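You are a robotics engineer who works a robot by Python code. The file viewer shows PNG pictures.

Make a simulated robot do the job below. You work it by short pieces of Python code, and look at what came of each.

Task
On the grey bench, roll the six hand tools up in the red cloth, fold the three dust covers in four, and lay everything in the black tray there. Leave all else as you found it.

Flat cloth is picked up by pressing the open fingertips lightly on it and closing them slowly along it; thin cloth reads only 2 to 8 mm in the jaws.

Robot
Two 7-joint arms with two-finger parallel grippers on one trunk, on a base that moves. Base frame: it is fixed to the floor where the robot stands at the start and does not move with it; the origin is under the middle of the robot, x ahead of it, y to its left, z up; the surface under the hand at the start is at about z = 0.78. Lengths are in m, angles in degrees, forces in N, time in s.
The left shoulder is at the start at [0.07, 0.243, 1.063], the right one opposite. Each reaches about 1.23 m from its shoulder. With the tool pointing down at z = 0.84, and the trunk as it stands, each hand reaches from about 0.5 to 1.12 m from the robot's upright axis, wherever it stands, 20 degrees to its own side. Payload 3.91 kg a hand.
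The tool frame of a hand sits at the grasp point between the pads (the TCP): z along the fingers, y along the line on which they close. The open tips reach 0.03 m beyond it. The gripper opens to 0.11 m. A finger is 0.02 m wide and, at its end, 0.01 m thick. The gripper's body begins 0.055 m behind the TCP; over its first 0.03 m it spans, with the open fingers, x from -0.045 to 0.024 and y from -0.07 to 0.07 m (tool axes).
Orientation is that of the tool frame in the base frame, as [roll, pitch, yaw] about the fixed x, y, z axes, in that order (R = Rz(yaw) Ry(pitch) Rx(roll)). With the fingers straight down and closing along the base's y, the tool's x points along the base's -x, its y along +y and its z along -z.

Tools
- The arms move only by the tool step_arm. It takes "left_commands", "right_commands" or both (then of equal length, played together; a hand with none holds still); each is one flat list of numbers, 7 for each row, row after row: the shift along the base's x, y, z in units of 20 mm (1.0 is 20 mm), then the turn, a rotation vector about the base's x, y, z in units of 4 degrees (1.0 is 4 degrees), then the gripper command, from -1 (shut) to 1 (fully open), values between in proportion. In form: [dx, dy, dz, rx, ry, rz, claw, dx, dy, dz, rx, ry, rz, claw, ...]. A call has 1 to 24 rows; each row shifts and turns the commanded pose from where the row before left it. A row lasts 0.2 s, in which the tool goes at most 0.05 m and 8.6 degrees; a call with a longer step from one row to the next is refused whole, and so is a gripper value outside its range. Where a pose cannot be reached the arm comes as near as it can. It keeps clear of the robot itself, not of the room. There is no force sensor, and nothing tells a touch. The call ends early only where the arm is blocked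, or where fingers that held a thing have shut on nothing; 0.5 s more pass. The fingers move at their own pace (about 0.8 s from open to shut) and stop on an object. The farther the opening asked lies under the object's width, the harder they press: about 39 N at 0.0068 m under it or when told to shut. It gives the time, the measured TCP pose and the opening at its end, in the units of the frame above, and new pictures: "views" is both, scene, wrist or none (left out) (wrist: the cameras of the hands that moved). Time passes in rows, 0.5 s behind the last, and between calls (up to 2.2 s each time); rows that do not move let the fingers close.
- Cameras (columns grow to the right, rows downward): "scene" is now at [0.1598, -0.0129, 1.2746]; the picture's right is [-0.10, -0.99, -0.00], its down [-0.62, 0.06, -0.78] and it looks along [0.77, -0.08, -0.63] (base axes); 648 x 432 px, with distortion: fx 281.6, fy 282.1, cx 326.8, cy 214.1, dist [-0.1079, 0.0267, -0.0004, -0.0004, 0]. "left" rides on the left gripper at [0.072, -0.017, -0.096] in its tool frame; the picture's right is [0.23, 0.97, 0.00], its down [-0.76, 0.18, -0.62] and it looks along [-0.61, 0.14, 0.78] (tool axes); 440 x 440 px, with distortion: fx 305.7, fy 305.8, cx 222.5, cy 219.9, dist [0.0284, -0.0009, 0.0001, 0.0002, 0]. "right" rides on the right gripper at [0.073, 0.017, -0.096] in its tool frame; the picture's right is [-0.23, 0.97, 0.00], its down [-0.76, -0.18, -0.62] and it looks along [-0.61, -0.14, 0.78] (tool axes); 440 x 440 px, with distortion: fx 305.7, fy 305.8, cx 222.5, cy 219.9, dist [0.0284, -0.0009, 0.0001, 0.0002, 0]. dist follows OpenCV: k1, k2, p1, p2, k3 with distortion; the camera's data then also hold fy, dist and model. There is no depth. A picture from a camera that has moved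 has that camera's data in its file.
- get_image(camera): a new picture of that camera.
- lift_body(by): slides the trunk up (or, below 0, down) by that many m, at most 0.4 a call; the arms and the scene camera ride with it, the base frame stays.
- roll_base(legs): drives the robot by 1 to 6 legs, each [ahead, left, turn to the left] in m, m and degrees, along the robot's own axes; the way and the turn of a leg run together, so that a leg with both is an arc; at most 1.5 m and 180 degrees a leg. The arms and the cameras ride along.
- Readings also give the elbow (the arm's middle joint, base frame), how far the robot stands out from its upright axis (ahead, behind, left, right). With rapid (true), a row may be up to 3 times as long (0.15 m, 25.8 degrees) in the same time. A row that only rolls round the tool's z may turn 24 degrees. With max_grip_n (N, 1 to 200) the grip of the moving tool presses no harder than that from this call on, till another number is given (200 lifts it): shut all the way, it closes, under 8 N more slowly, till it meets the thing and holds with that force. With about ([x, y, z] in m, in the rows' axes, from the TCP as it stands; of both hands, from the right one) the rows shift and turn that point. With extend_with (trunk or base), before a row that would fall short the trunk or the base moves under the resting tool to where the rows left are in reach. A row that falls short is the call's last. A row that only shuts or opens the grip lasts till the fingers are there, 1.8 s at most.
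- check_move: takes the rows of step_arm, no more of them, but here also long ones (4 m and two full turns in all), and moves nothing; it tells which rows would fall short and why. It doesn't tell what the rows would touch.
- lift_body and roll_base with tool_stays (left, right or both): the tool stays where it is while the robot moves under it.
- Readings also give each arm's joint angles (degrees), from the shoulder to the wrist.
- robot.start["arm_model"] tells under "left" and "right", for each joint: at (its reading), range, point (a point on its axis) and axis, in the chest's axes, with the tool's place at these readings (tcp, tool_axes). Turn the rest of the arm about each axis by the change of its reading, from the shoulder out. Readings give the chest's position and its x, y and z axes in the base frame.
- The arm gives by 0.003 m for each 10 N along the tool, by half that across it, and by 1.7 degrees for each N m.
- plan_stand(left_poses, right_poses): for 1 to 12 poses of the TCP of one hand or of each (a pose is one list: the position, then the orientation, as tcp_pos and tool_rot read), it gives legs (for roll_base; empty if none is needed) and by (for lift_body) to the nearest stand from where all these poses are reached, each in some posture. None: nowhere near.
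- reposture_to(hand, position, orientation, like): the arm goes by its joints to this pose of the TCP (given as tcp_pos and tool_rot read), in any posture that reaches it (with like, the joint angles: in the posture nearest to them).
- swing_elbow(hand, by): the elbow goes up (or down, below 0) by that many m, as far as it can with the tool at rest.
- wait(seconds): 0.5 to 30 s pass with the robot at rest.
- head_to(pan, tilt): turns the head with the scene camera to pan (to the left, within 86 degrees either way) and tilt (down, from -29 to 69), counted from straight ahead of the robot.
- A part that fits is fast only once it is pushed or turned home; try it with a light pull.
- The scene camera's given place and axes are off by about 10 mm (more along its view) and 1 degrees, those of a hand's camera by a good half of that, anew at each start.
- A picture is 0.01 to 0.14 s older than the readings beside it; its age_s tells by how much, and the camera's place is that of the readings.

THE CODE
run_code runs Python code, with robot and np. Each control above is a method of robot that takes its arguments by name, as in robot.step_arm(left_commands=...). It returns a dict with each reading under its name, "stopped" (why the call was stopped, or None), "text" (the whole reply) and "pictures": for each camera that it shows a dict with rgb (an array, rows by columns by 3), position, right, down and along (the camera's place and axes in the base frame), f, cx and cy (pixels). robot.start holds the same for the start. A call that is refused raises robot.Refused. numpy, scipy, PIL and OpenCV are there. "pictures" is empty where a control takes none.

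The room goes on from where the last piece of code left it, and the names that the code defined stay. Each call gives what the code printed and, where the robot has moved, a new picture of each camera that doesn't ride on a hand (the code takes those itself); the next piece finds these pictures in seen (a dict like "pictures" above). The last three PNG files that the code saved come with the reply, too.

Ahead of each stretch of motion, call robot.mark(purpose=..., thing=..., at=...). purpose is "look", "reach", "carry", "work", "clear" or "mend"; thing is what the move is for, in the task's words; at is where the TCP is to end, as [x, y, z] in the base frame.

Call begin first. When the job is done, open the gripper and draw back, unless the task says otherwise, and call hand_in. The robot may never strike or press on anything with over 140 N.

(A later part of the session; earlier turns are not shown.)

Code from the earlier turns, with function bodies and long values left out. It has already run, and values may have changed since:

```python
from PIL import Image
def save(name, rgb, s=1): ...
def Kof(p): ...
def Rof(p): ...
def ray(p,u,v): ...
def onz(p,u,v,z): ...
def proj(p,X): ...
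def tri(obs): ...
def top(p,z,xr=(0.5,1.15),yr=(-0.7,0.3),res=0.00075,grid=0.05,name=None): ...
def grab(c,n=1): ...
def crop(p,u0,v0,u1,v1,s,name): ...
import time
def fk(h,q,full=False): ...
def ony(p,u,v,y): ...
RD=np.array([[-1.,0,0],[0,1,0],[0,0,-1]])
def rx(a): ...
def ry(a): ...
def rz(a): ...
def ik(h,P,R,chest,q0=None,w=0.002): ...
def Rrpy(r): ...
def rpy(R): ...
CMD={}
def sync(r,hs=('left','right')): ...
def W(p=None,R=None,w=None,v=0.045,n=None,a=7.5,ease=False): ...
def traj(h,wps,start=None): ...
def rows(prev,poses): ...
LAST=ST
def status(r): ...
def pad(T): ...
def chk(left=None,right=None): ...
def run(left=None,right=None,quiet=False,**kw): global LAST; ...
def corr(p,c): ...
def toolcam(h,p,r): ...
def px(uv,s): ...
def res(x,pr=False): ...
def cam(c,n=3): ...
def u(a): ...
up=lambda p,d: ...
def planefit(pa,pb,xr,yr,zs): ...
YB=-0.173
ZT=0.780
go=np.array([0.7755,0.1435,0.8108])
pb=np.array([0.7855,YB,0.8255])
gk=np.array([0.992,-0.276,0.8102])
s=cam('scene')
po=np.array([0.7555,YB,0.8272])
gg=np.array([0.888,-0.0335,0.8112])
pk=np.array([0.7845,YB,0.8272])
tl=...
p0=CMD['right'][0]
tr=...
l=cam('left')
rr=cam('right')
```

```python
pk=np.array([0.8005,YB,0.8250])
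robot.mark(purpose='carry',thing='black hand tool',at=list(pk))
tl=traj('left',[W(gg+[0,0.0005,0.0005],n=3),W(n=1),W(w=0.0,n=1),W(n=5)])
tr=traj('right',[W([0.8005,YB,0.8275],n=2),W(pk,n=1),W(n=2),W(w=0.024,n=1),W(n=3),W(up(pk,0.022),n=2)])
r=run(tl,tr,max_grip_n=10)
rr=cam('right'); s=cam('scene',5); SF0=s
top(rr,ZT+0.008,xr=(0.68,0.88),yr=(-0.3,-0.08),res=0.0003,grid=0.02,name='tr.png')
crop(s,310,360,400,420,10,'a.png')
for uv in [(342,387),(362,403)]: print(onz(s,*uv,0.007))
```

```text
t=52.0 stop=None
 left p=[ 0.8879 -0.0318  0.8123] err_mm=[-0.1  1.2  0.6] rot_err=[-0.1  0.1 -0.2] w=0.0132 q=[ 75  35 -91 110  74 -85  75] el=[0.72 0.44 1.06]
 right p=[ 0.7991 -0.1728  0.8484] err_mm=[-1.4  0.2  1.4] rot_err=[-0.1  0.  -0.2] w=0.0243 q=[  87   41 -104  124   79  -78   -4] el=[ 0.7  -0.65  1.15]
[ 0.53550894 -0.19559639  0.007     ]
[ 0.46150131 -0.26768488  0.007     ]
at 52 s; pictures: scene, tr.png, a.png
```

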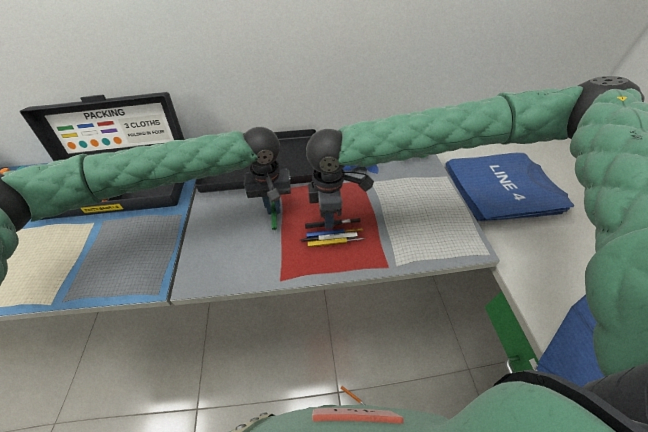

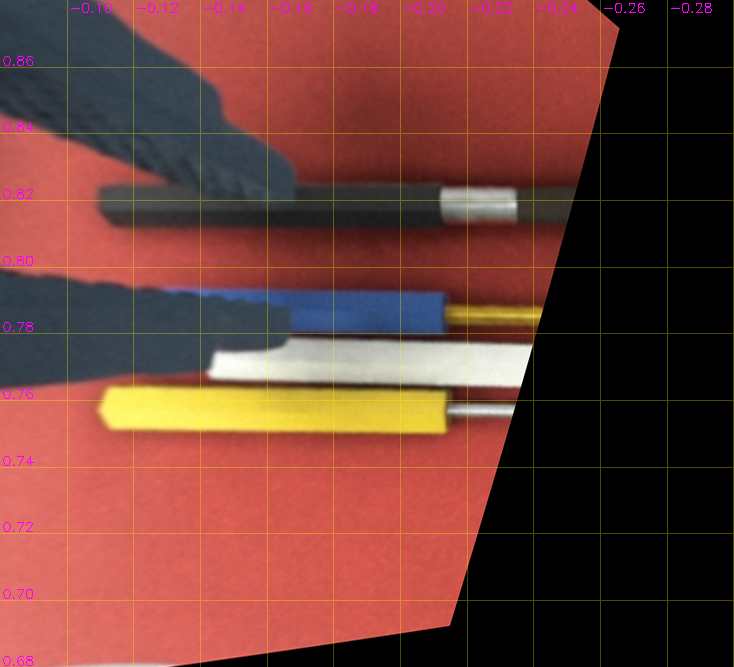

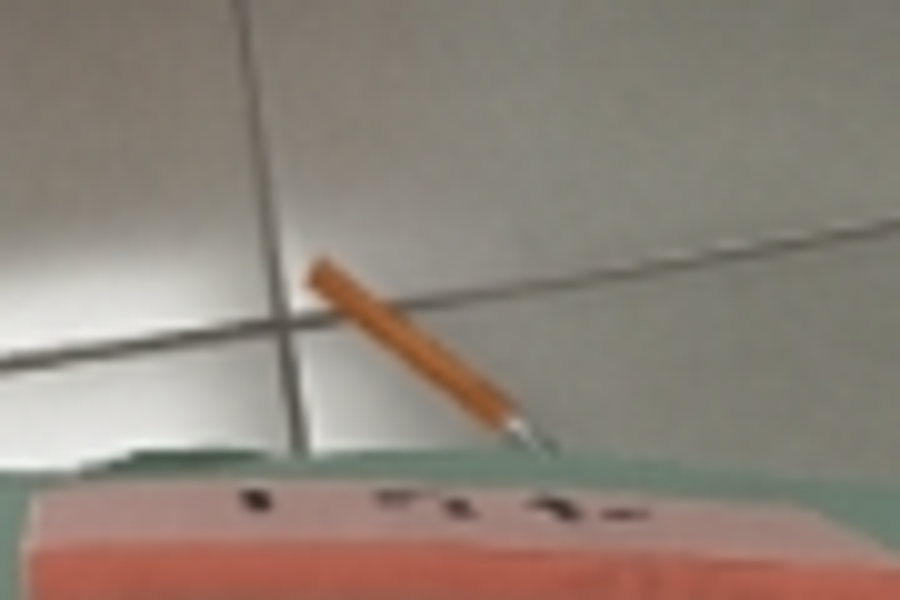

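```python
pg=np.array([0.8012,-0.178,0.8255])
robot.mark(purpose='carry',thing='green hand tool',at=list(pg))
p0=CMD['left'][0]
tl=traj('left',[W(up(p0,0.012),n=2),W(p0+[-0.008,0,0.04],rz(-15)@RD,n=2),W(pg+[0.004,0.012,0.024],rz(-92)@RD,n=11),W(pg,n=3),W(n=1)])
tr=traj('right',[W([0.79,-0.22,0.88],n=2),W([0.76,-0.38,0.92],n=5)])
r=run(tl,tr)
l=cam('left'); save('l.png',l['rgb'],2)
top(l,ZT+0.008,xr=(0.68,0.88),yr=(-0.3,-0.08),res=0.0003,grid=0.02,name='tl.png')
ch=np.array([0.012,-0.083,0.94])
q=np.array(LAST['left_joint angles'])
for z in [0.62,0.45,0.3,0.15,0.031]:
    q,e,a,el=ik('left',np.array([0.49,-0.22,z]),rz(-60+(0.62-z)/0.59*104)@RD,ch,q); print(z,q.round(0),round(e,4),round(a,1),el.round(2))
```

```text
t=56.9 stop=None
 left p=[ 0.8013 -0.1768  0.826 ] err_mm=[0.1 1.2 0.5] rot_err=[0.  0.2 0.2] w=0.0132 q=[ 80  21 -97 112  76 -84   1] el=[0.78 0.32 1.08]
 right p=[ 0.7587 -0.3804  0.9213] err_mm=[-1.3 -0.4  1.3] rot_err=[ 0.   0.  -0.2] w=0.0243 q=[  94   68 -104  133   84  -82  -22] el=[ 0.51 -0.81  1.19]
0.62 [ 77.  15. -94. 121.  76. -90.  46.] 0.0 0.0 [0.59 0.27 0.82]
0.45 [  63.   16. -100.  112.   60.  -85.   70.] 0.0 0.0 [0.54 0.27 0.7 ]
0.3 [  51.   15. -100.  100.   49.  -79.   89.] 0.0 0.0 [0.49 0.27 0.61]
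0.15 [ 40.  12. -98.  84.  41. -71. 107.] 0.0 0.0 [0.42 0.24 0.53]
0.031 [ 32.   7. -95.  65.  37. -62. 119.] 0.0 0.0 [0.36 0.19 0.48]
at 57 s; pictures: scene, l.png, tl.png
```

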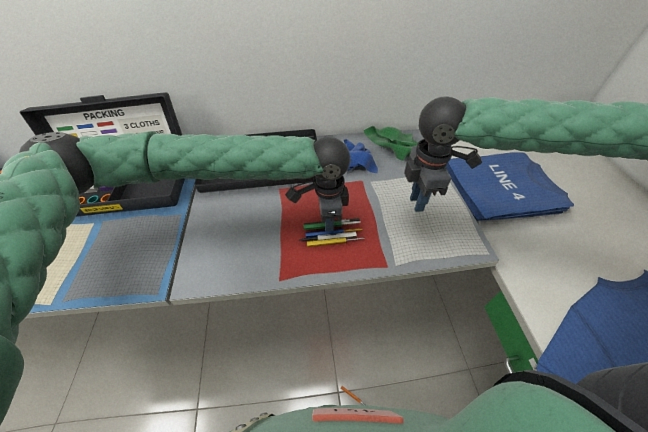

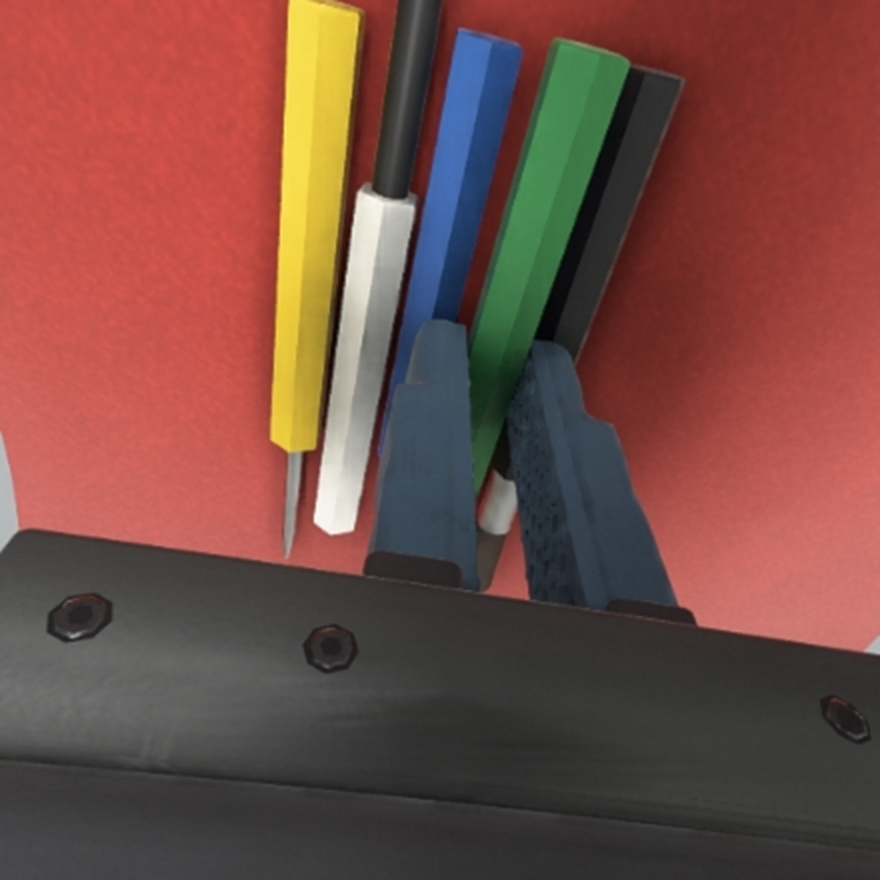

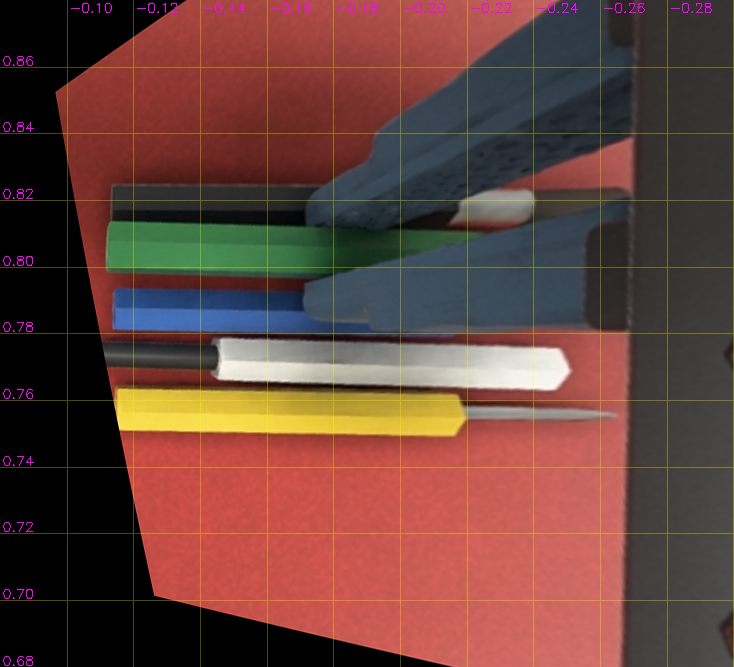

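```python
robot.mark(purpose='clear',thing='green hand tool',at=[0.72,-0.08,0.89])
tl=traj('left',[W(pg+[0.0008,0,-0.0005],n=1),W(w=0.022,n=1),W(n=3),W(up(pg,0.03),n=2),W([0.70,-0.06,0.89],rz(-50)@RD,0.045,n=6)])
r=run(tl)
robot.mark(purpose='mend',thing='orange hand tool on the floor',at=[0.48,-0.06,0.89])
r=robot.roll_base(legs=[[-0.22,0,0]],tool_stays='right'); sync(r); LAST=r; print(r['text'])
s=cam('scene',5); SF1=s
top(s,0.007,xr=(0.3,0.7),yr=(-0.45,0.0),res=0.0006,grid=0.02,name='t.png')
ch=np.array(r['chest position'])-[0,0,0.27]
q=np.array(r['left_joint angles'])
for P,yw in [((0.48,-0.06,0.62),-50),((0.48,-0.1,0.45),-20),((0.48,-0.17,0.3),10),((0.49,-0.24,0.12),44),((0.49,-0.24,0.031),44)]:
    q,e,a,el=ik('left',np.array(P),rz(yw)@RD,ch,q); print(P,q.round(0),round(e,4),round(a,1),el.round(2))
```

```text
t=60.2 stop=None
 left p=[ 0.7    -0.0585  0.8911] err_mm=[0.  1.5 1.1] rot_err=[-0.2  0.1 -0.2] w=0.0454 q=[ 80  35 -93 133  78 -89  48] el=[0.73 0.44 1.1 ]
 right p=[ 0.7584 -0.3804  0.9215] err_mm=[-1.6 -0.4  1.5] rot_err=[-0.1  0.  -0.2] w=0.0243 q=[  94   68 -104  133   84  -82  -22] el=[ 0.51 -0.81  1.19]
clock: 65.1
left_tcp_pos: [0.4801, -0.056, 0.8906]
left_tool_rot: [-179.8, -0.1, 130.0]
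left_width: 0.0454
left_joint angles: [80.1, 35.3, -93.2, 133.3, 77.6, -89.0, 48.0]
left_elbow: [0.505, 0.445, 1.101]
right_tcp_pos: [0.7603, -0.3771, 0.9211]
right_tool_rot: [180.0, 0.0, -91.9]
right_width: 0.0243
right_joint angles: [93.1, 53.1, -101.0, 103.6, 89.3, -81.1, -37.4]
right_elbow: [0.409, -0.733, 1.195]
trunk travel left (down, up): [-0.628, 0.312]
robot x, y, heading: [-0.0149, -0.0828, 0.3]
stands out: [0.84, 0.27, 0.6, 0.74]
chest position: [-0.0078, -0.084, 1.1823]
chest axes: [[0.9999, 0.0048, -0.0089], [-0.0047, 1.0, 0.0017], [0.0089, -0.0016, 1.0]]
head pan, tilt: [-8.1, 47.9]
(0.48, -0.06, 0.62) [ 79.  35. -94. 132.  78. -89.  48.] 0.0 0.0 [0.51 0.44 0.83]
(0.48, -0.1, 0.45) [ 65.  30. -98. 122.  61. -85.  75.] 0.0 0.0 [0.49 0.4  0.7 ]
(0.48, -0.17, 0.3) [ 51.  21. -98. 106.  50. -81. 101.] 0.0 0.0 [0.46 0.32 0.59]
(0.49, -0.24, 0.12) [ 38.  10. -94.  80.  40. -72. 124.] 0.0 0.0 [0.39 0.22 0.49]
(0.49, -0.24, 0.031) [ 35.   6. -95.  66.  39. -64. 120.] 0.0 0.0 [0.36 0.18 0.47]
at 65 s; pictures: scene, t.png
```

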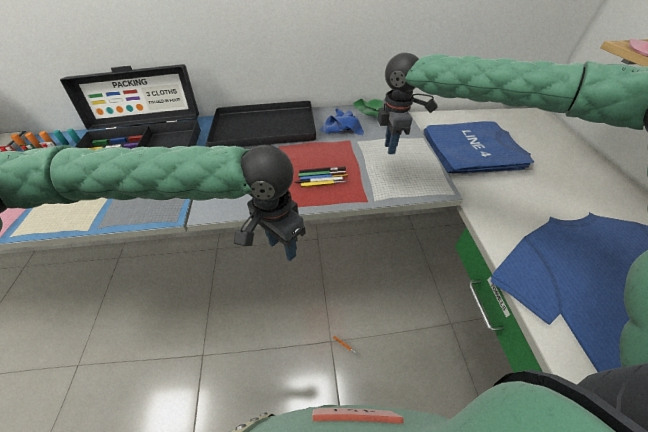

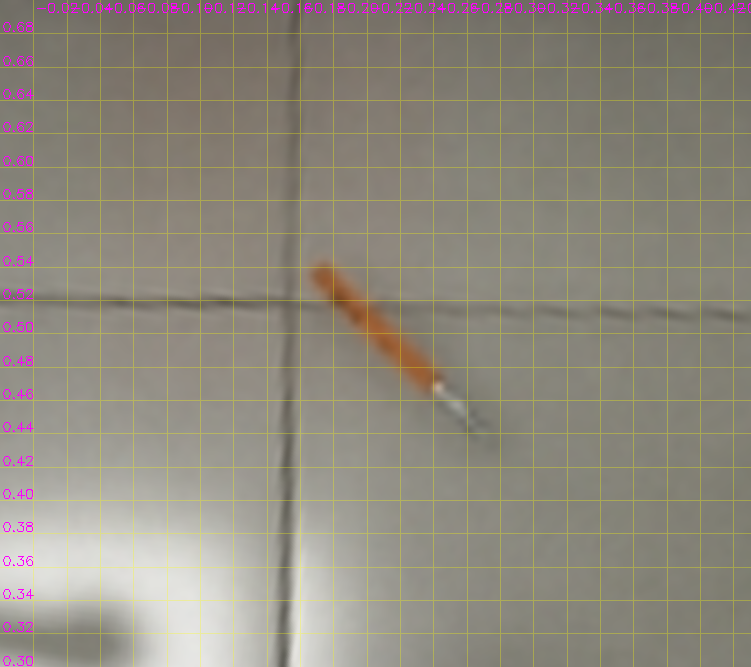

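```python
robot.mark(purpose='mend',thing='orange hand tool on the floor',at=[0.492,-0.225,0.11])
r=robot.lift_body(by=-0.27,tool_stays='right'); sync(r); LAST=r; status(r)
tl=traj('left',[W((0.48,-0.10,0.45),rz(-20)@RD,n=4),W((0.485,-0.17,0.28),rz(12)@RD,n=5),W((0.492,-0.225,0.11),rz(45)@RD,n=5)])
chk(tl)
r=run(tl)
l=cam('left'); save('l.png',l['rgb'],2); LF1=l
top(l,0.007,xr=(0.38,0.62),yr=(-0.34,-0.1),res=0.0003,grid=0.02,name='tl.png')
```

```text
t=69.7 stop=None
 left p=[ 0.4802 -0.0555  0.6205] err_mm=[0. 0. 0.] rot_err=[0. 0. 0.] w=0.0454 q=[ 80  35 -93 133  78 -89  48] el=[0.5  0.44 0.83]
 right p=[ 0.7609 -0.3767  0.9215] err_mm=[0. 0. 0.] rot_err=[0. 0. 0.] w=0.0243 q=[109  52 -93 100 103 -99 -39] el=[ 0.4  -0.72  1.03]
every row is in reach
t=73.6 stop=None
 left p=[ 0.4924 -0.2261  0.1103] err_mm=[ 0.4 -1.1  0.3] rot_err=[ 0.4 -0.2 -0.2] w=0.0454 q=[ 39  11 -95  80  40 -71 125] el=[0.39 0.23 0.49]
 right p=[ 0.7608 -0.3768  0.9209] err_mm=[-0.1 -0.1 -0.6] rot_err=[-0.1  0.   0. ] w=0.0243 q=[109  51 -93  99 103 -99 -39] el=[ 0.4  -0.72  1.03]
at 74 s; pictures: scene, l.png, tl.png
```

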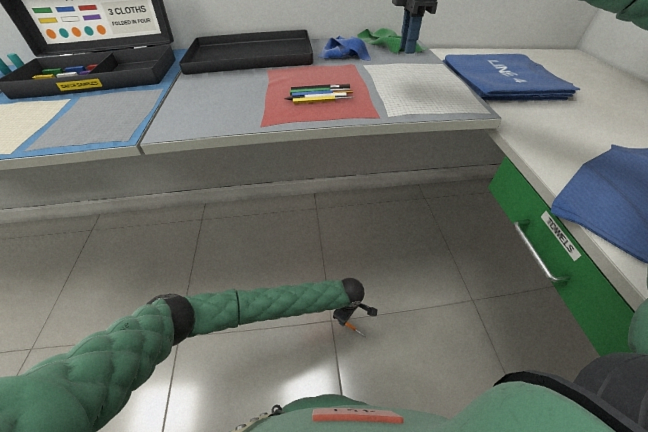

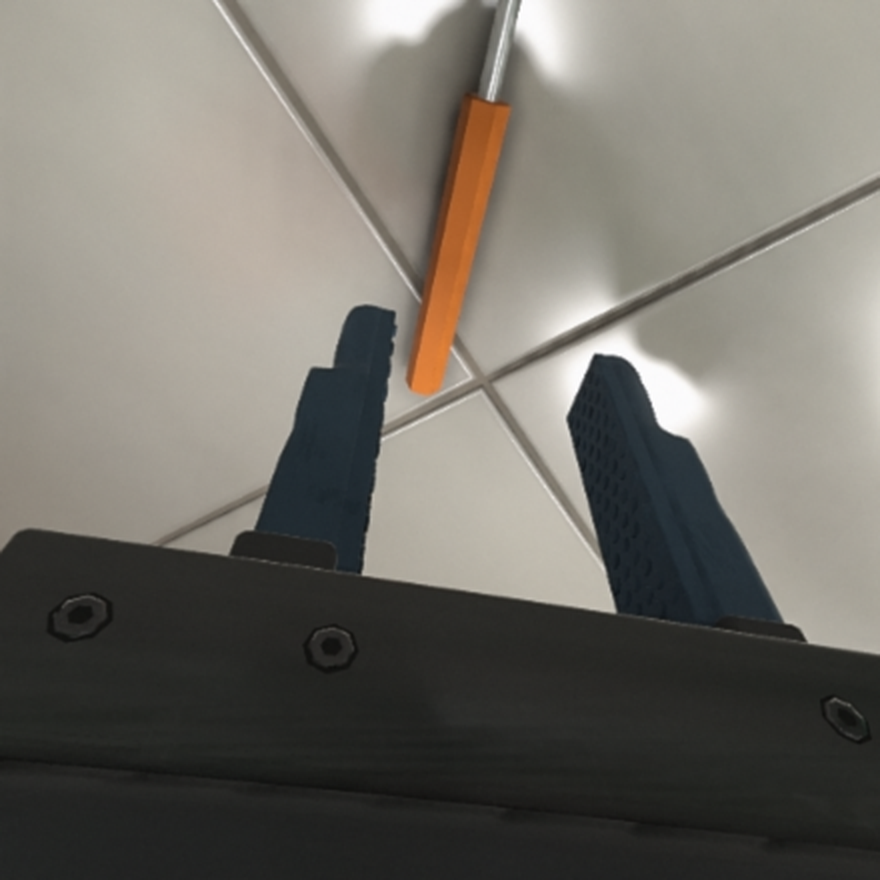

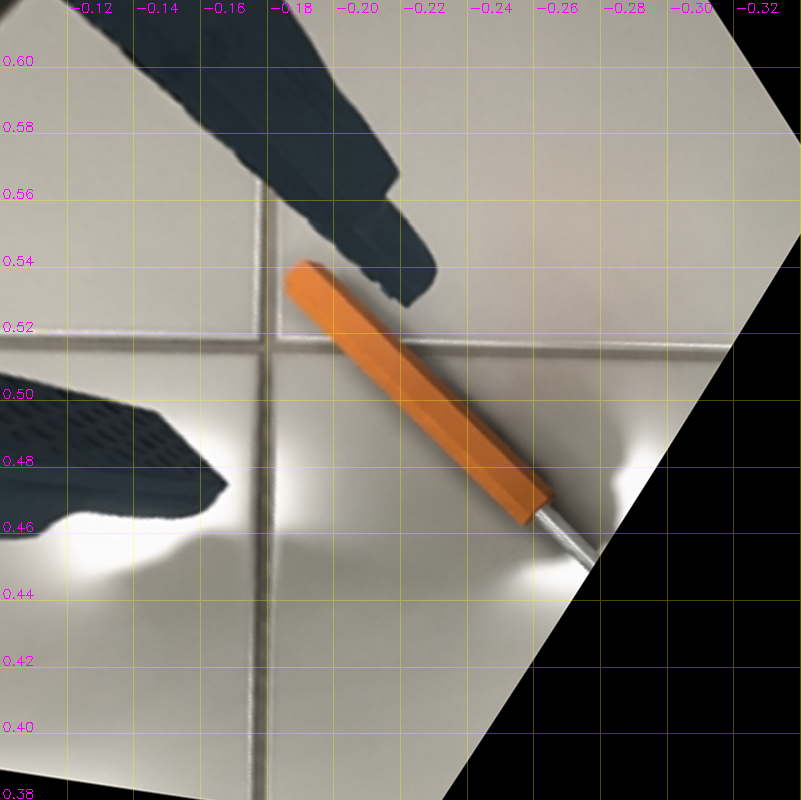

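```python
gf=np.array([0.4935,-0.2335,0.0305])
robot.mark(purpose='mend',thing='orange hand tool on the floor',at=list(gf))
tl=traj('left',[W(up(gf,0.03),w=0.034,n=2),W(up(gf,0.008),n=2),W(gf,n=2),W(n=1),W(w=0.0,n=1),W(n=3)])
r=run(tl,max_grip_n=12)
l=cam('left'); save('l.png',l['rgb'],2)
```

```text
t=77.5 stop=None
 left p=[ 0.4937 -0.2339  0.0307] err_mm=[ 0.2 -0.4  0.2] rot_err=[ 0.5  0.2 -0.1] w=0.0132 q=[ 36   6 -95  67  39 -64 121] el=[0.36 0.18 0.47]
 right p=[ 0.7608 -0.3768  0.9209] err_mm=[-0.1 -0.1 -0.6] rot_err=[0. 0. 0.] w=0.0243 q=[109  51 -93  99 103 -99 -39] el=[ 0.4  -0.72  1.03]
at 78 s; pictures: scene, l.png
```

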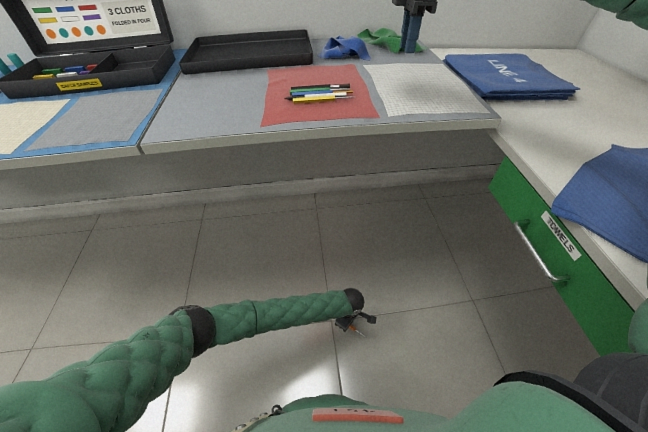

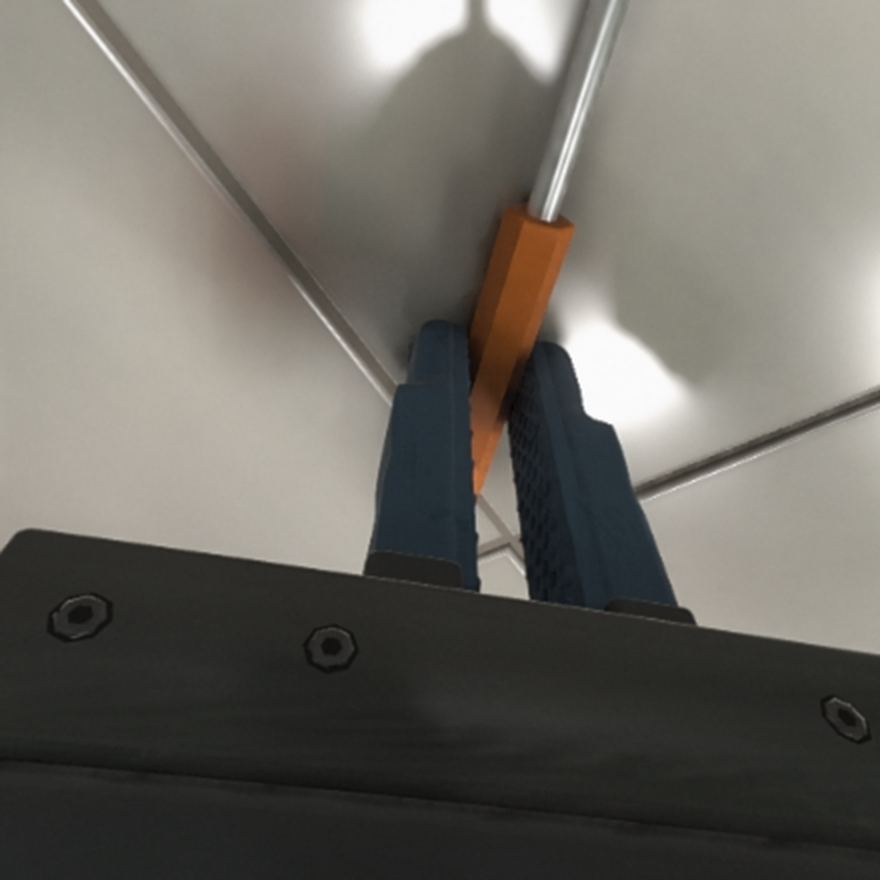

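```python
robot.mark(purpose='mend',thing='orange hand tool',at=[0.70,-0.06,0.89])
tl=traj('left',[W(up(gf,0.03),n=2),W((0.485,-0.17,0.28),rz(10)@RD,n=6),W((0.48,-0.10,0.45),rz(-25)@RD,n=5),W((0.48,-0.06,0.62),rz(-55)@RD,n=5)])
r=run(tl,quiet=True)
r=robot.lift_body(by=0.27,tool_stays='right'); sync(r); LAST=r; status(r)
assert r['left_width']>0.01 and r['left_tcp_pos'][2]>0.87
r=robot.roll_base(legs=[[0.215,0,0]],tool_stays='right'); sync(r); LAST=r; print(r['text'])
s=cam('scene',5); l=cam('left'); rr=cam('right')
top(s,ZT+0.004,xr=(0.6,1.32),yr=(-0.65,0.28),res=0.0006,name='t.png')
top(l,ZT+0.004,xr=(0.6,1.0),yr=(-0.4,0.05),res=0.0005,grid=0.02,name='tl.png')
top(rr,ZT+0.004,xr=(0.6,1.0),yr=(-0.55,-0.1),res=0.0005,grid=0.02,name='tr.png')
```

```text
t=86.8 stop=None
 left p=[ 0.4801 -0.0601  0.8894] err_mm=[0. 0. 0.] rot_err=[0. 0. 0.] w=0.0132 q=[ 82  35 -95 133  78 -88  44] el=[0.51 0.44 1.11]
 right p=[ 0.7603 -0.3765  0.9203] err_mm=[0. 0. 0.] rot_err=[0. 0. 0.] w=0.0243 q=[  93   53 -101  104   89  -81  -37] el=[ 0.41 -0.73  1.19]
clock: 91.8
left_tcp_pos: [0.6968, -0.0601, 0.8902]
left_tool_rot: [180.0, 0.3, 125.1]
left_width: 0.0132
left_joint angles: [81.4, 34.8, -94.7, 133.1, 77.6, -87.6, 43.8]
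left_elbow: [0.727, 0.441, 1.111]
right_tcp_pos: [0.7615, -0.3775, 0.9215]
right_tool_rot: [180.0, 0.0, -92.0]
right_width: 0.0243
right_joint angles: [93.2, 67.4, -102.5, 132.2, 84.0, -82.1, -22.7]
right_elbow: [0.512, -0.808, 1.189]
trunk travel left (down, up): [-0.629, 0.311]
robot x, y, heading: [0.1964, -0.0805, 0.1]
stands out: [0.62, 0.27, 0.6, 0.81]
chest position: [0.2082, -0.0835, 1.1829]
chest axes: [[1.0, 0.0032, -0.0081], [-0.0032, 1.0, 0.002], [0.0081, -0.0019, 1.0]]
head pan, tilt: [-8.1, 47.9]
at 92 s; pictures: scene, t.png, tl.png, tr.png
```

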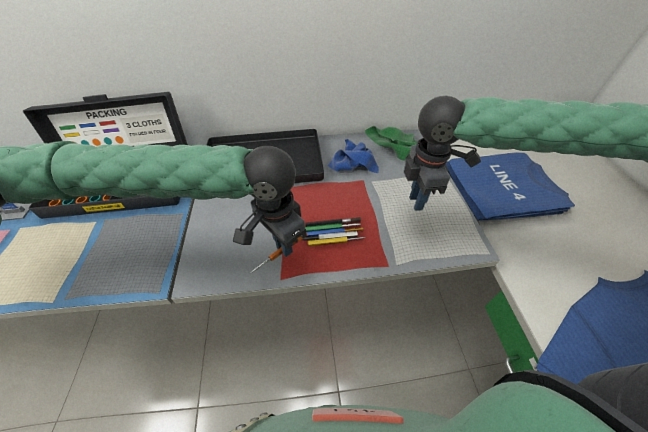

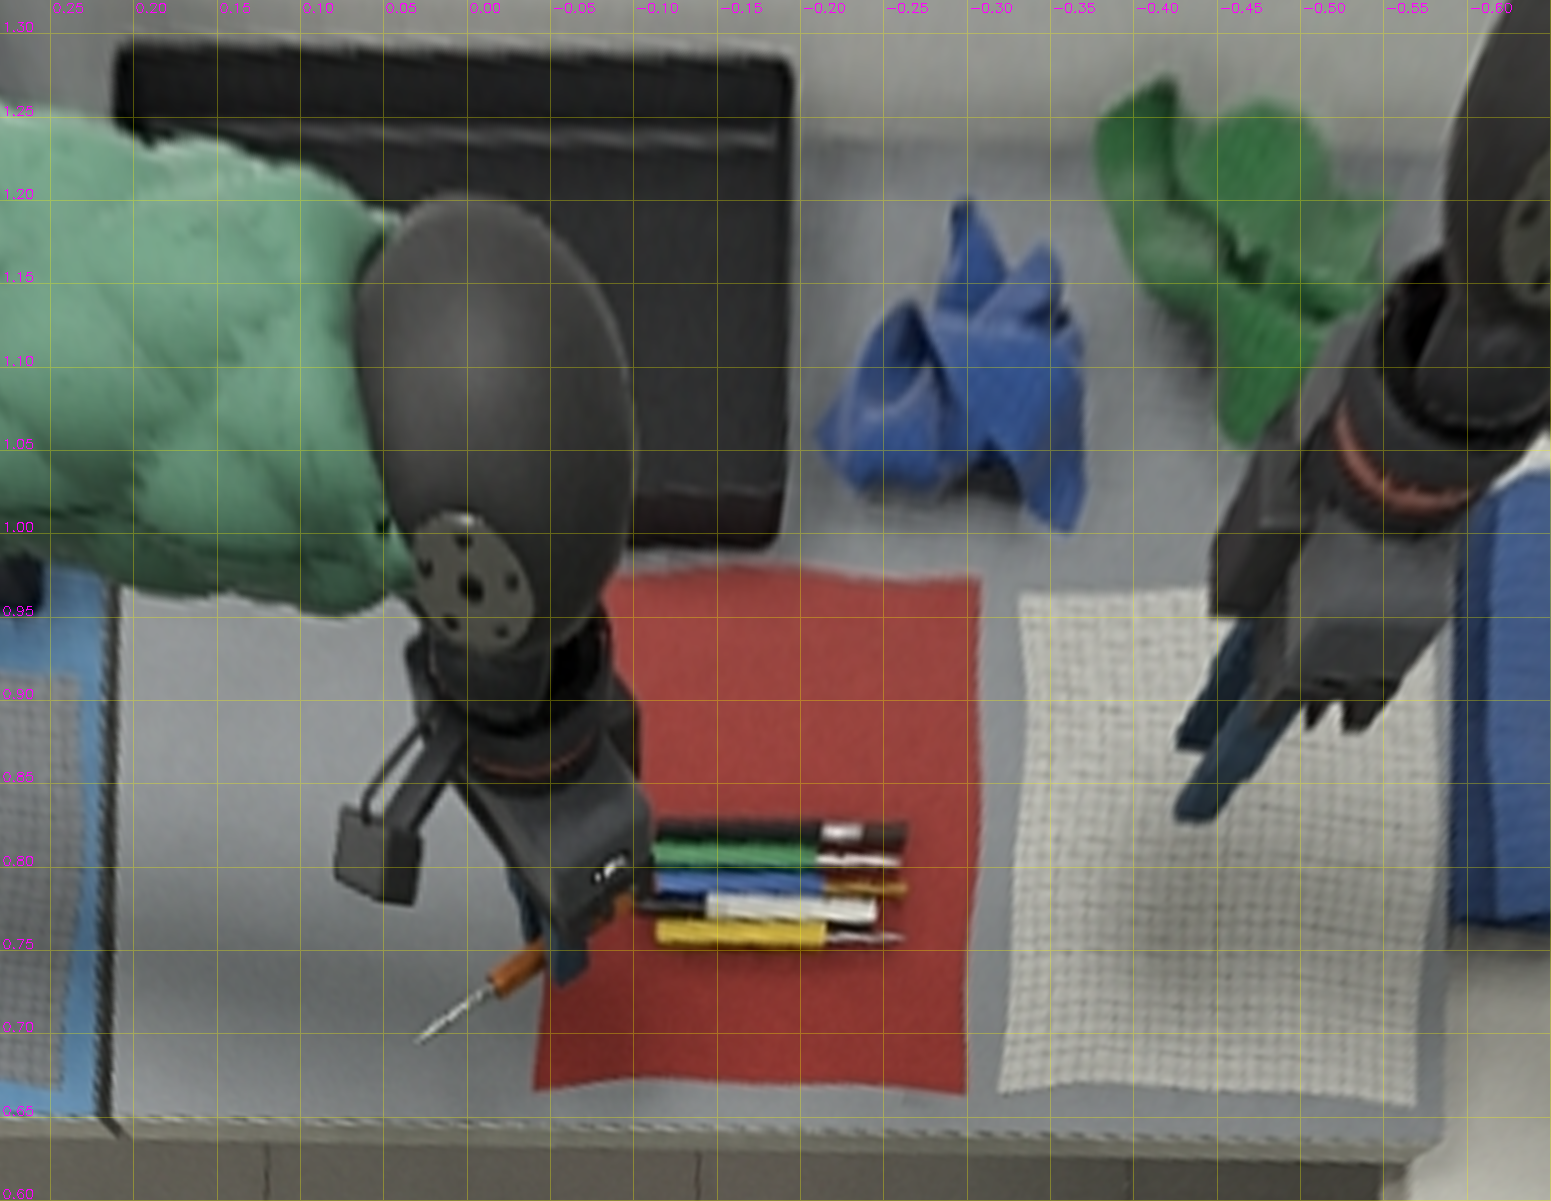

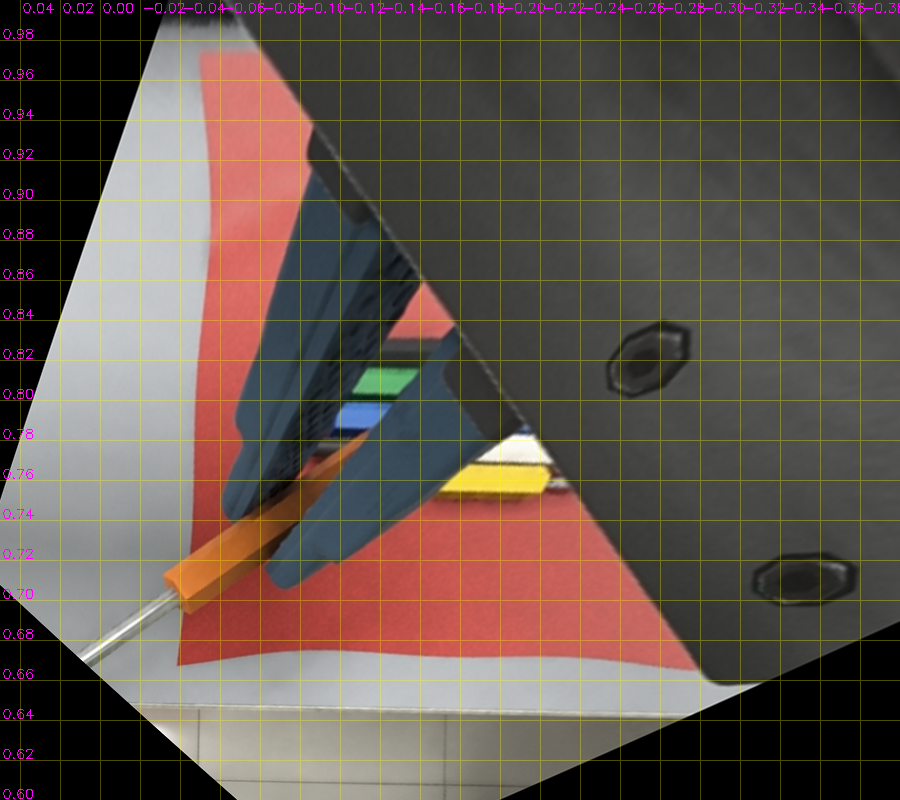

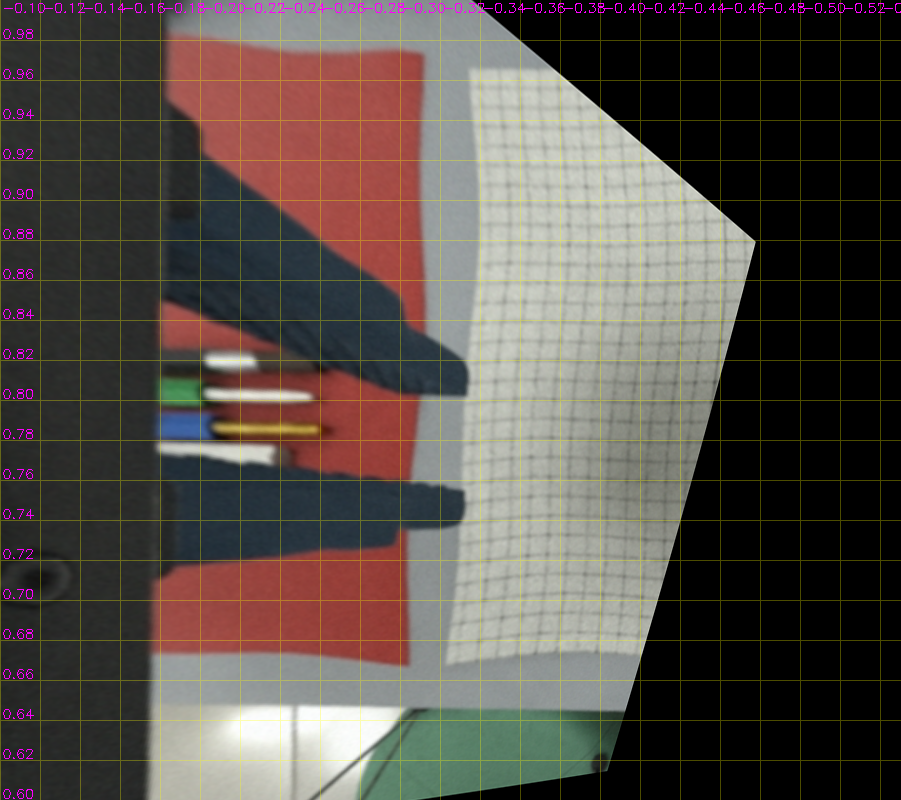

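```python
po=np.array([0.8485,-0.178,0.8118])
robot.mark(purpose='carry',thing='orange hand tool',at=list(po))
tl=traj('left',[W(po+[-0.005,0.006,0.035],rz(-91)@RD,n=6),W(up(po,0.008),n=2),W(po,n=2),W(n=1)])
r=run(tl)
l=cam('left'); save('l.png',l['rgb'],2)
top(l,ZT+0.008,xr=(0.72,0.92),yr=(-0.3,-0.08),res=0.0003,grid=0.02,name='tl.png')
```

```text
t=94.3 stop=None
 left p=[ 0.8485 -0.1773  0.8115] err_mm=[ 0.   0.7 -0.3] rot_err=[ 0.1  0.1 -0.1] w=0.0132 q=[ 80  20 -98 106  77 -82  -4] el=[0.78 0.32 1.09]
 right p=[ 0.7617 -0.3776  0.9213] err_mm=[ 0.2 -0.1 -0.2] rot_err=[-0.1  0.  -0. ] w=0.0243 q=[  93   67 -102  132   84  -82  -23] el=[ 0.51 -0.81  1.19]
at 94 s; pictures: scene, l.png, tl.png
```

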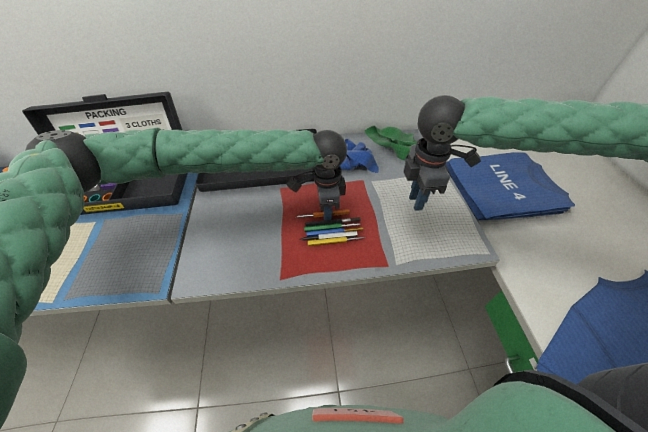

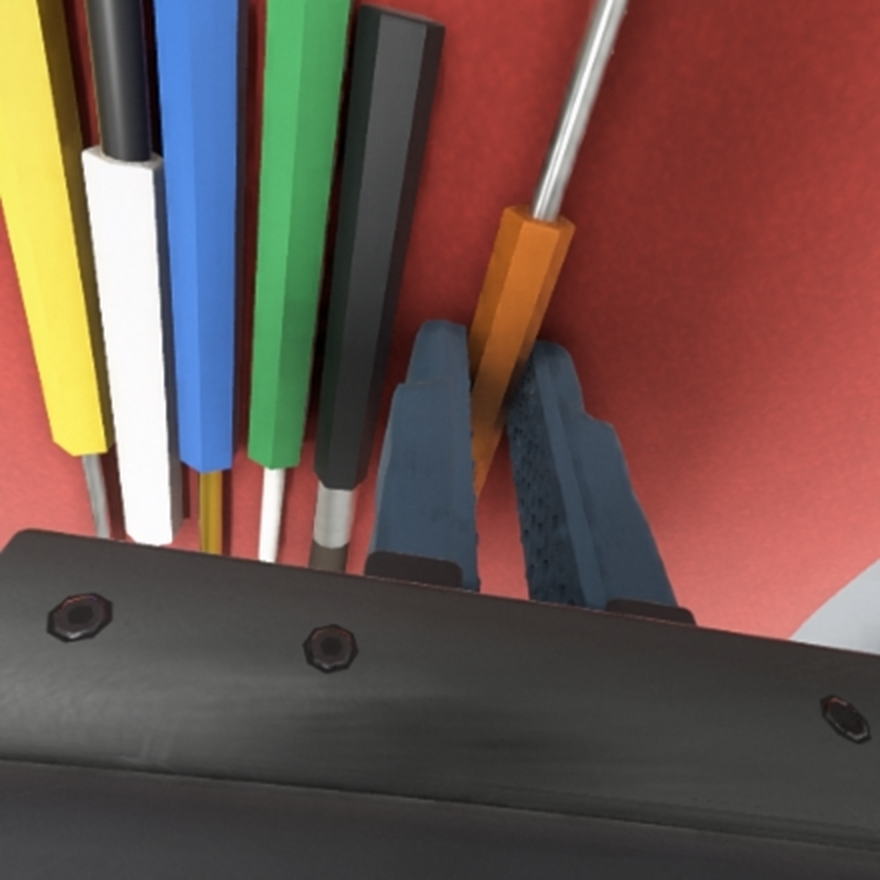

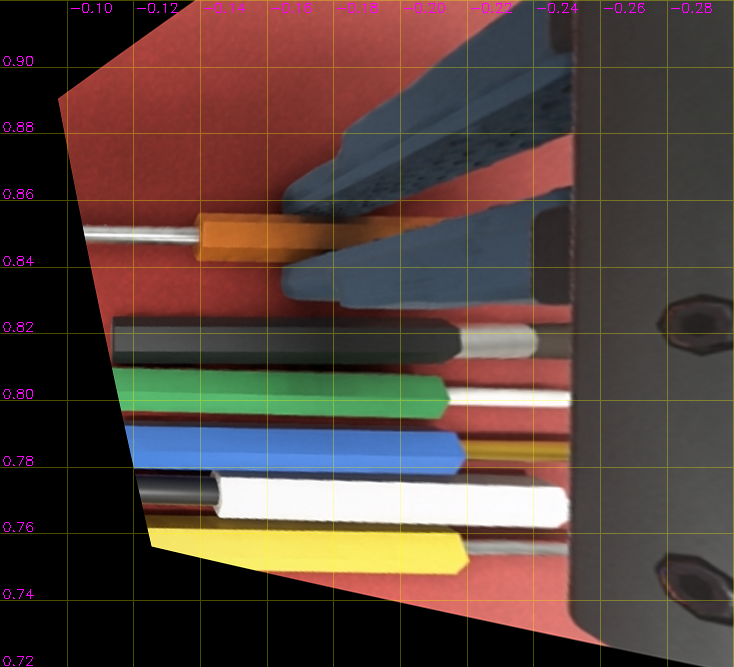

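```python
robot.mark(purpose='reach',thing='red cloth, near edge',at=[0.699,-0.097,0.83])
tl=traj('left',[W(w=0.019,n=1),W(n=2),W(up(po,0.03),n=2),W([0.705,-0.10,0.845],rz(-91)@RD,0.032,n=5),W([0.699,-0.095,0.83],n=1)])
tr=traj('right',[W(n=5),W([0.70,-0.255,0.85],rz(89)@RD,0.032,n=5),W([0.699,-0.248,0.83],n=1)])
r=run(tl,tr)
l=cam('left'); rr=cam('right'); s=cam('scene')
top(l,ZT+0.001,xr=(0.62,0.88),yr=(-0.3,-0.0),res=0.0004,grid=0.02,name='tl.png')
top(rr,ZT+0.001,xr=(0.62,0.88),yr=(-0.34,-0.04),res=0.0004,grid=0.02,name='tr.png')
```

```text
t=97.4 stop=None
 left p=[ 0.6989 -0.0943  0.83  ] err_mm=[-0.1  0.7  0. ] rot_err=[ 0.1 -0.  -0. ] w=0.0321 q=[  80   30 -100  129   73  -84   10] el=[0.75 0.4  1.09]
 right p=[ 0.6983 -0.2479  0.8301] err_mm=[-0.7  0.1  0.1] rot_err=[-0.1  0.1 -0. ] w=0.0332 q=[  85   52 -107  136   72  -78   -2] el=[ 0.63 -0.73  1.14]
at 97 s; pictures: scene, tl.png, tr.png
```

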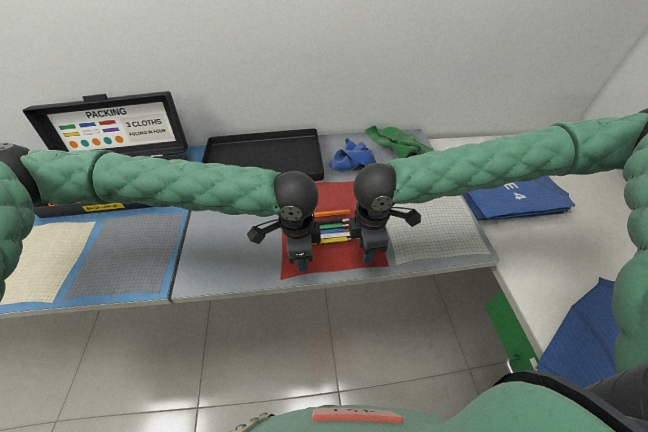

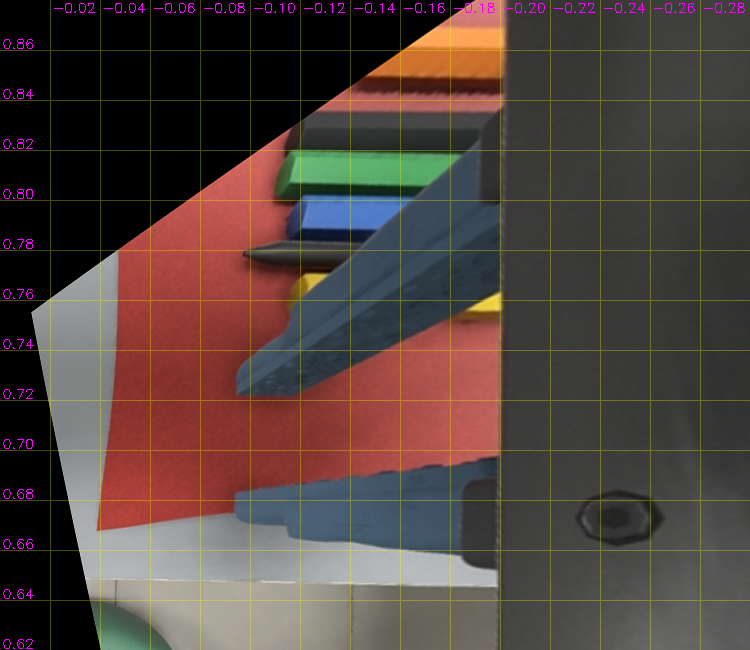

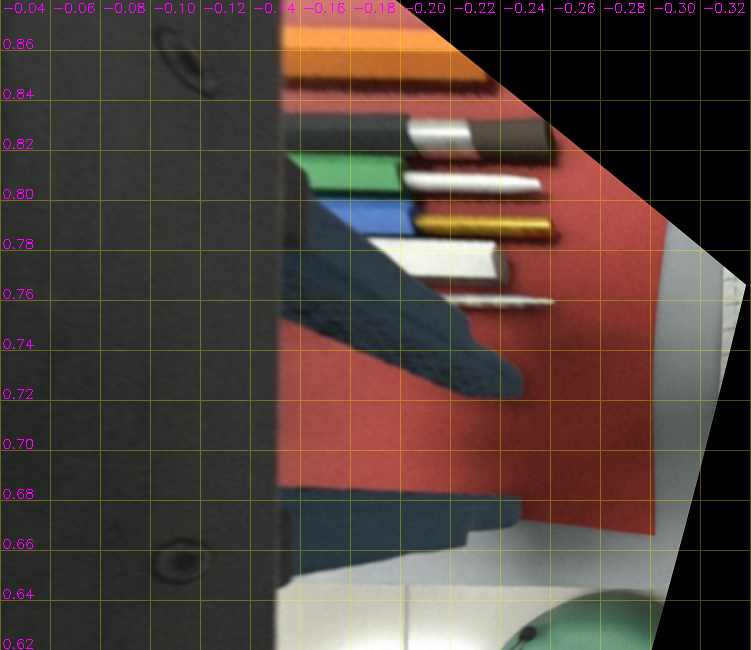

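```python
robot.mark(purpose='reach',thing='red cloth, near edge',at=[0.713,-0.095,0.81])
def pinch(h,p,w0,d,zc=0.8092,shift=1.0,n=5):
    p=np.array([p[0],p[1],zc]); d=np.array(d,float)
    e=p+d*shift*(w0-0.004)/2
    return [W(up(p,0.006),n=2),W(p,n=1),W(n=1),W(e,w=0.007,n=n),W(w=0.0,n=1),W(n=2)]
tl=traj('left',pinch('left',(0.6995,-0.095),0.032,u(0)))
tr=traj('right',pinch('right',(0.698,-0.248),0.032,u(0)))
t0=time.time(); r=run(tl,tr,max_grip_n=20); print(time.time()-t0)
l=cam('left'); rr=cam('right'); save('l.png',l['rgb'],2); save('r.png',rr['rgb'],2)
```

```text
t=100.7 stop=None
 left p=[ 0.7135 -0.0949  0.8114] err_mm=[0.  0.1 2.2] rot_err=[ 0.2 -0.1 -0. ] w=0.0019 q=[  79   30 -101  126   72  -83    8] el=[0.74 0.4  1.08]
 right p=[ 0.7123 -0.2476  0.8116] err_mm=[0.3 0.4 2.4] rot_err=[-0.1 -0.1  0. ] w=0.0019 q=[  83   52 -107  134   70  -77   -4] el=[ 0.63 -0.73  1.13]
24.865803956985474
at 101 s; pictures: scene, l.png, r.png
```

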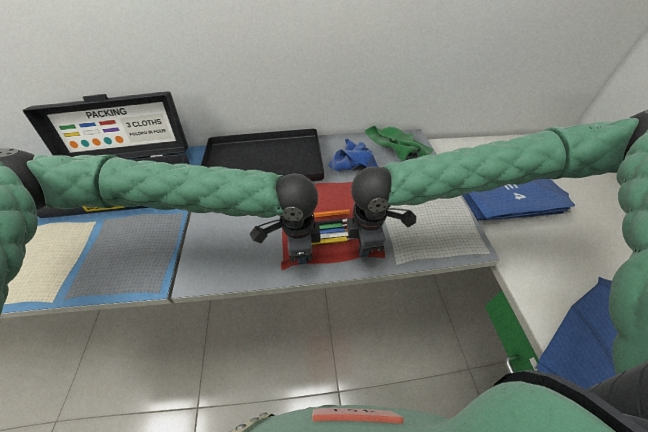

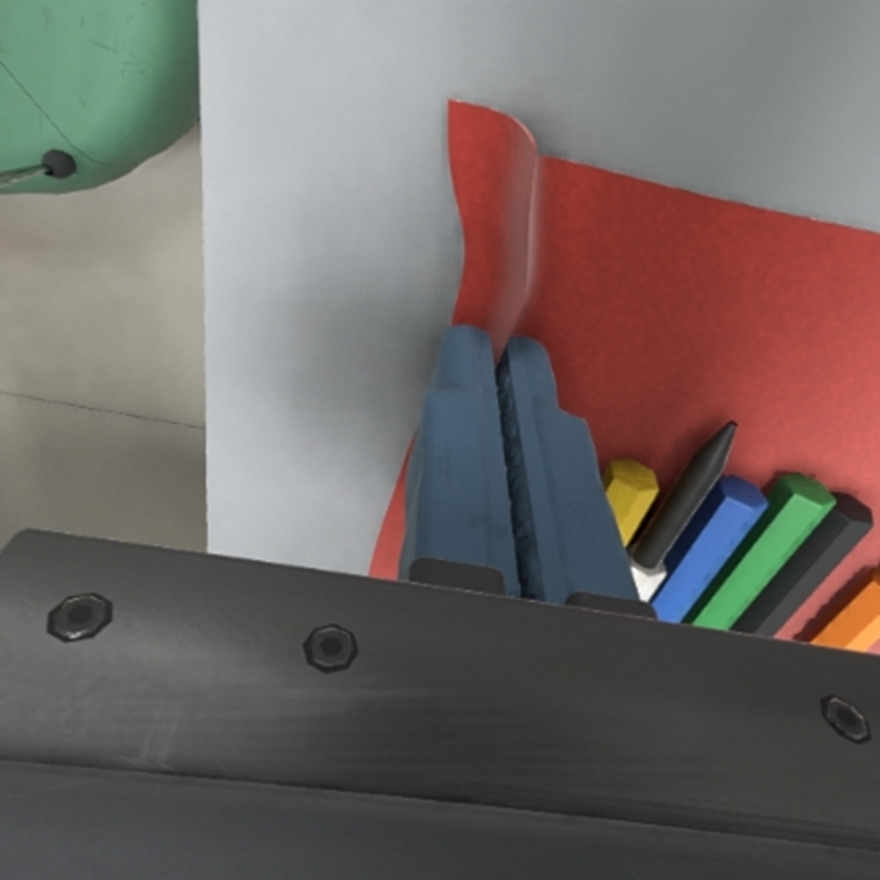

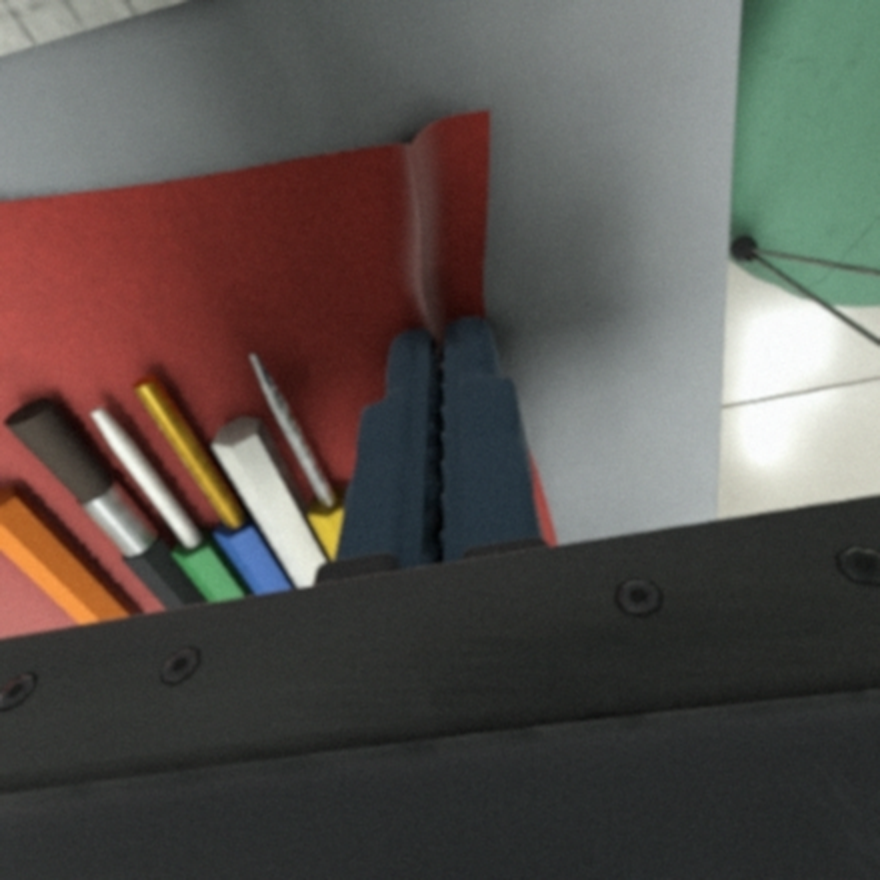

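```python
def F(x,y,z,R,**k): return W(np.array([x,y,z])-0.03*R[:,2],R,**k)
def tip(h): p,R,w=CMD[h]; return p+0.03*R[:,2]
RL0=rz(-91)@RD; RR0=rz(89)@RD
path=[(0.717,0.797,0),(0.732,0.813,8),(0.757,0.821,16),(0.785,0.816,24),(0.806,0.807,30)]
robot.mark(purpose='work',thing='red cloth, flap over the tools',at=[0.821,-0.097,0.833])
tl=traj('left',[F(x+0.001,-0.095-(x-0.7135)*0.017,z,ry(a)@RL0,n=2) for x,z,a in path])
tr=traj('right',[F(x-0.001,-0.248-(x-0.7135)*0.017,z,ry(a)@RR0,n=2) for x,z,a in path])
r=run(tl,tr)
def look(n=3,s=2):
    global l,rr,sc
    l=cam('left',n); rr=cam('right',n); sc=cam('scene',n+1)
    Image.fromarray(np.hstack([l['rgb'],rr['rgb']])).resize((880*s,440*s),Image.LANCZOS).save('h.png')
def zoom(u0,v0,u1,v1,s=6): crop(sc,u0,v0,u1,v1,s,'z.png')
look(); zoom(250,160,430,300)
```

```text
t=103.2 stop=None
 left p=[ 0.8217 -0.0957  0.8327] err_mm=[-0.3  0.9 -0.3] rot_err=[-0.  -0.2 -0.1] w=0.0019 q=[ 78  27 -94 102 105 -90 -16] el=[0.75 0.38 1.08]
 right p=[ 0.8201 -0.2487  0.833 ] err_mm=[0.1 0.9 0. ] rot_err=[-0.  -0.2 -0. ] w=0.0019 q=[  84   45 -102  109  107  -89  -26] el=[ 0.68 -0.68  1.13]
at 103 s; pictures: scene, h.png, z.png
```

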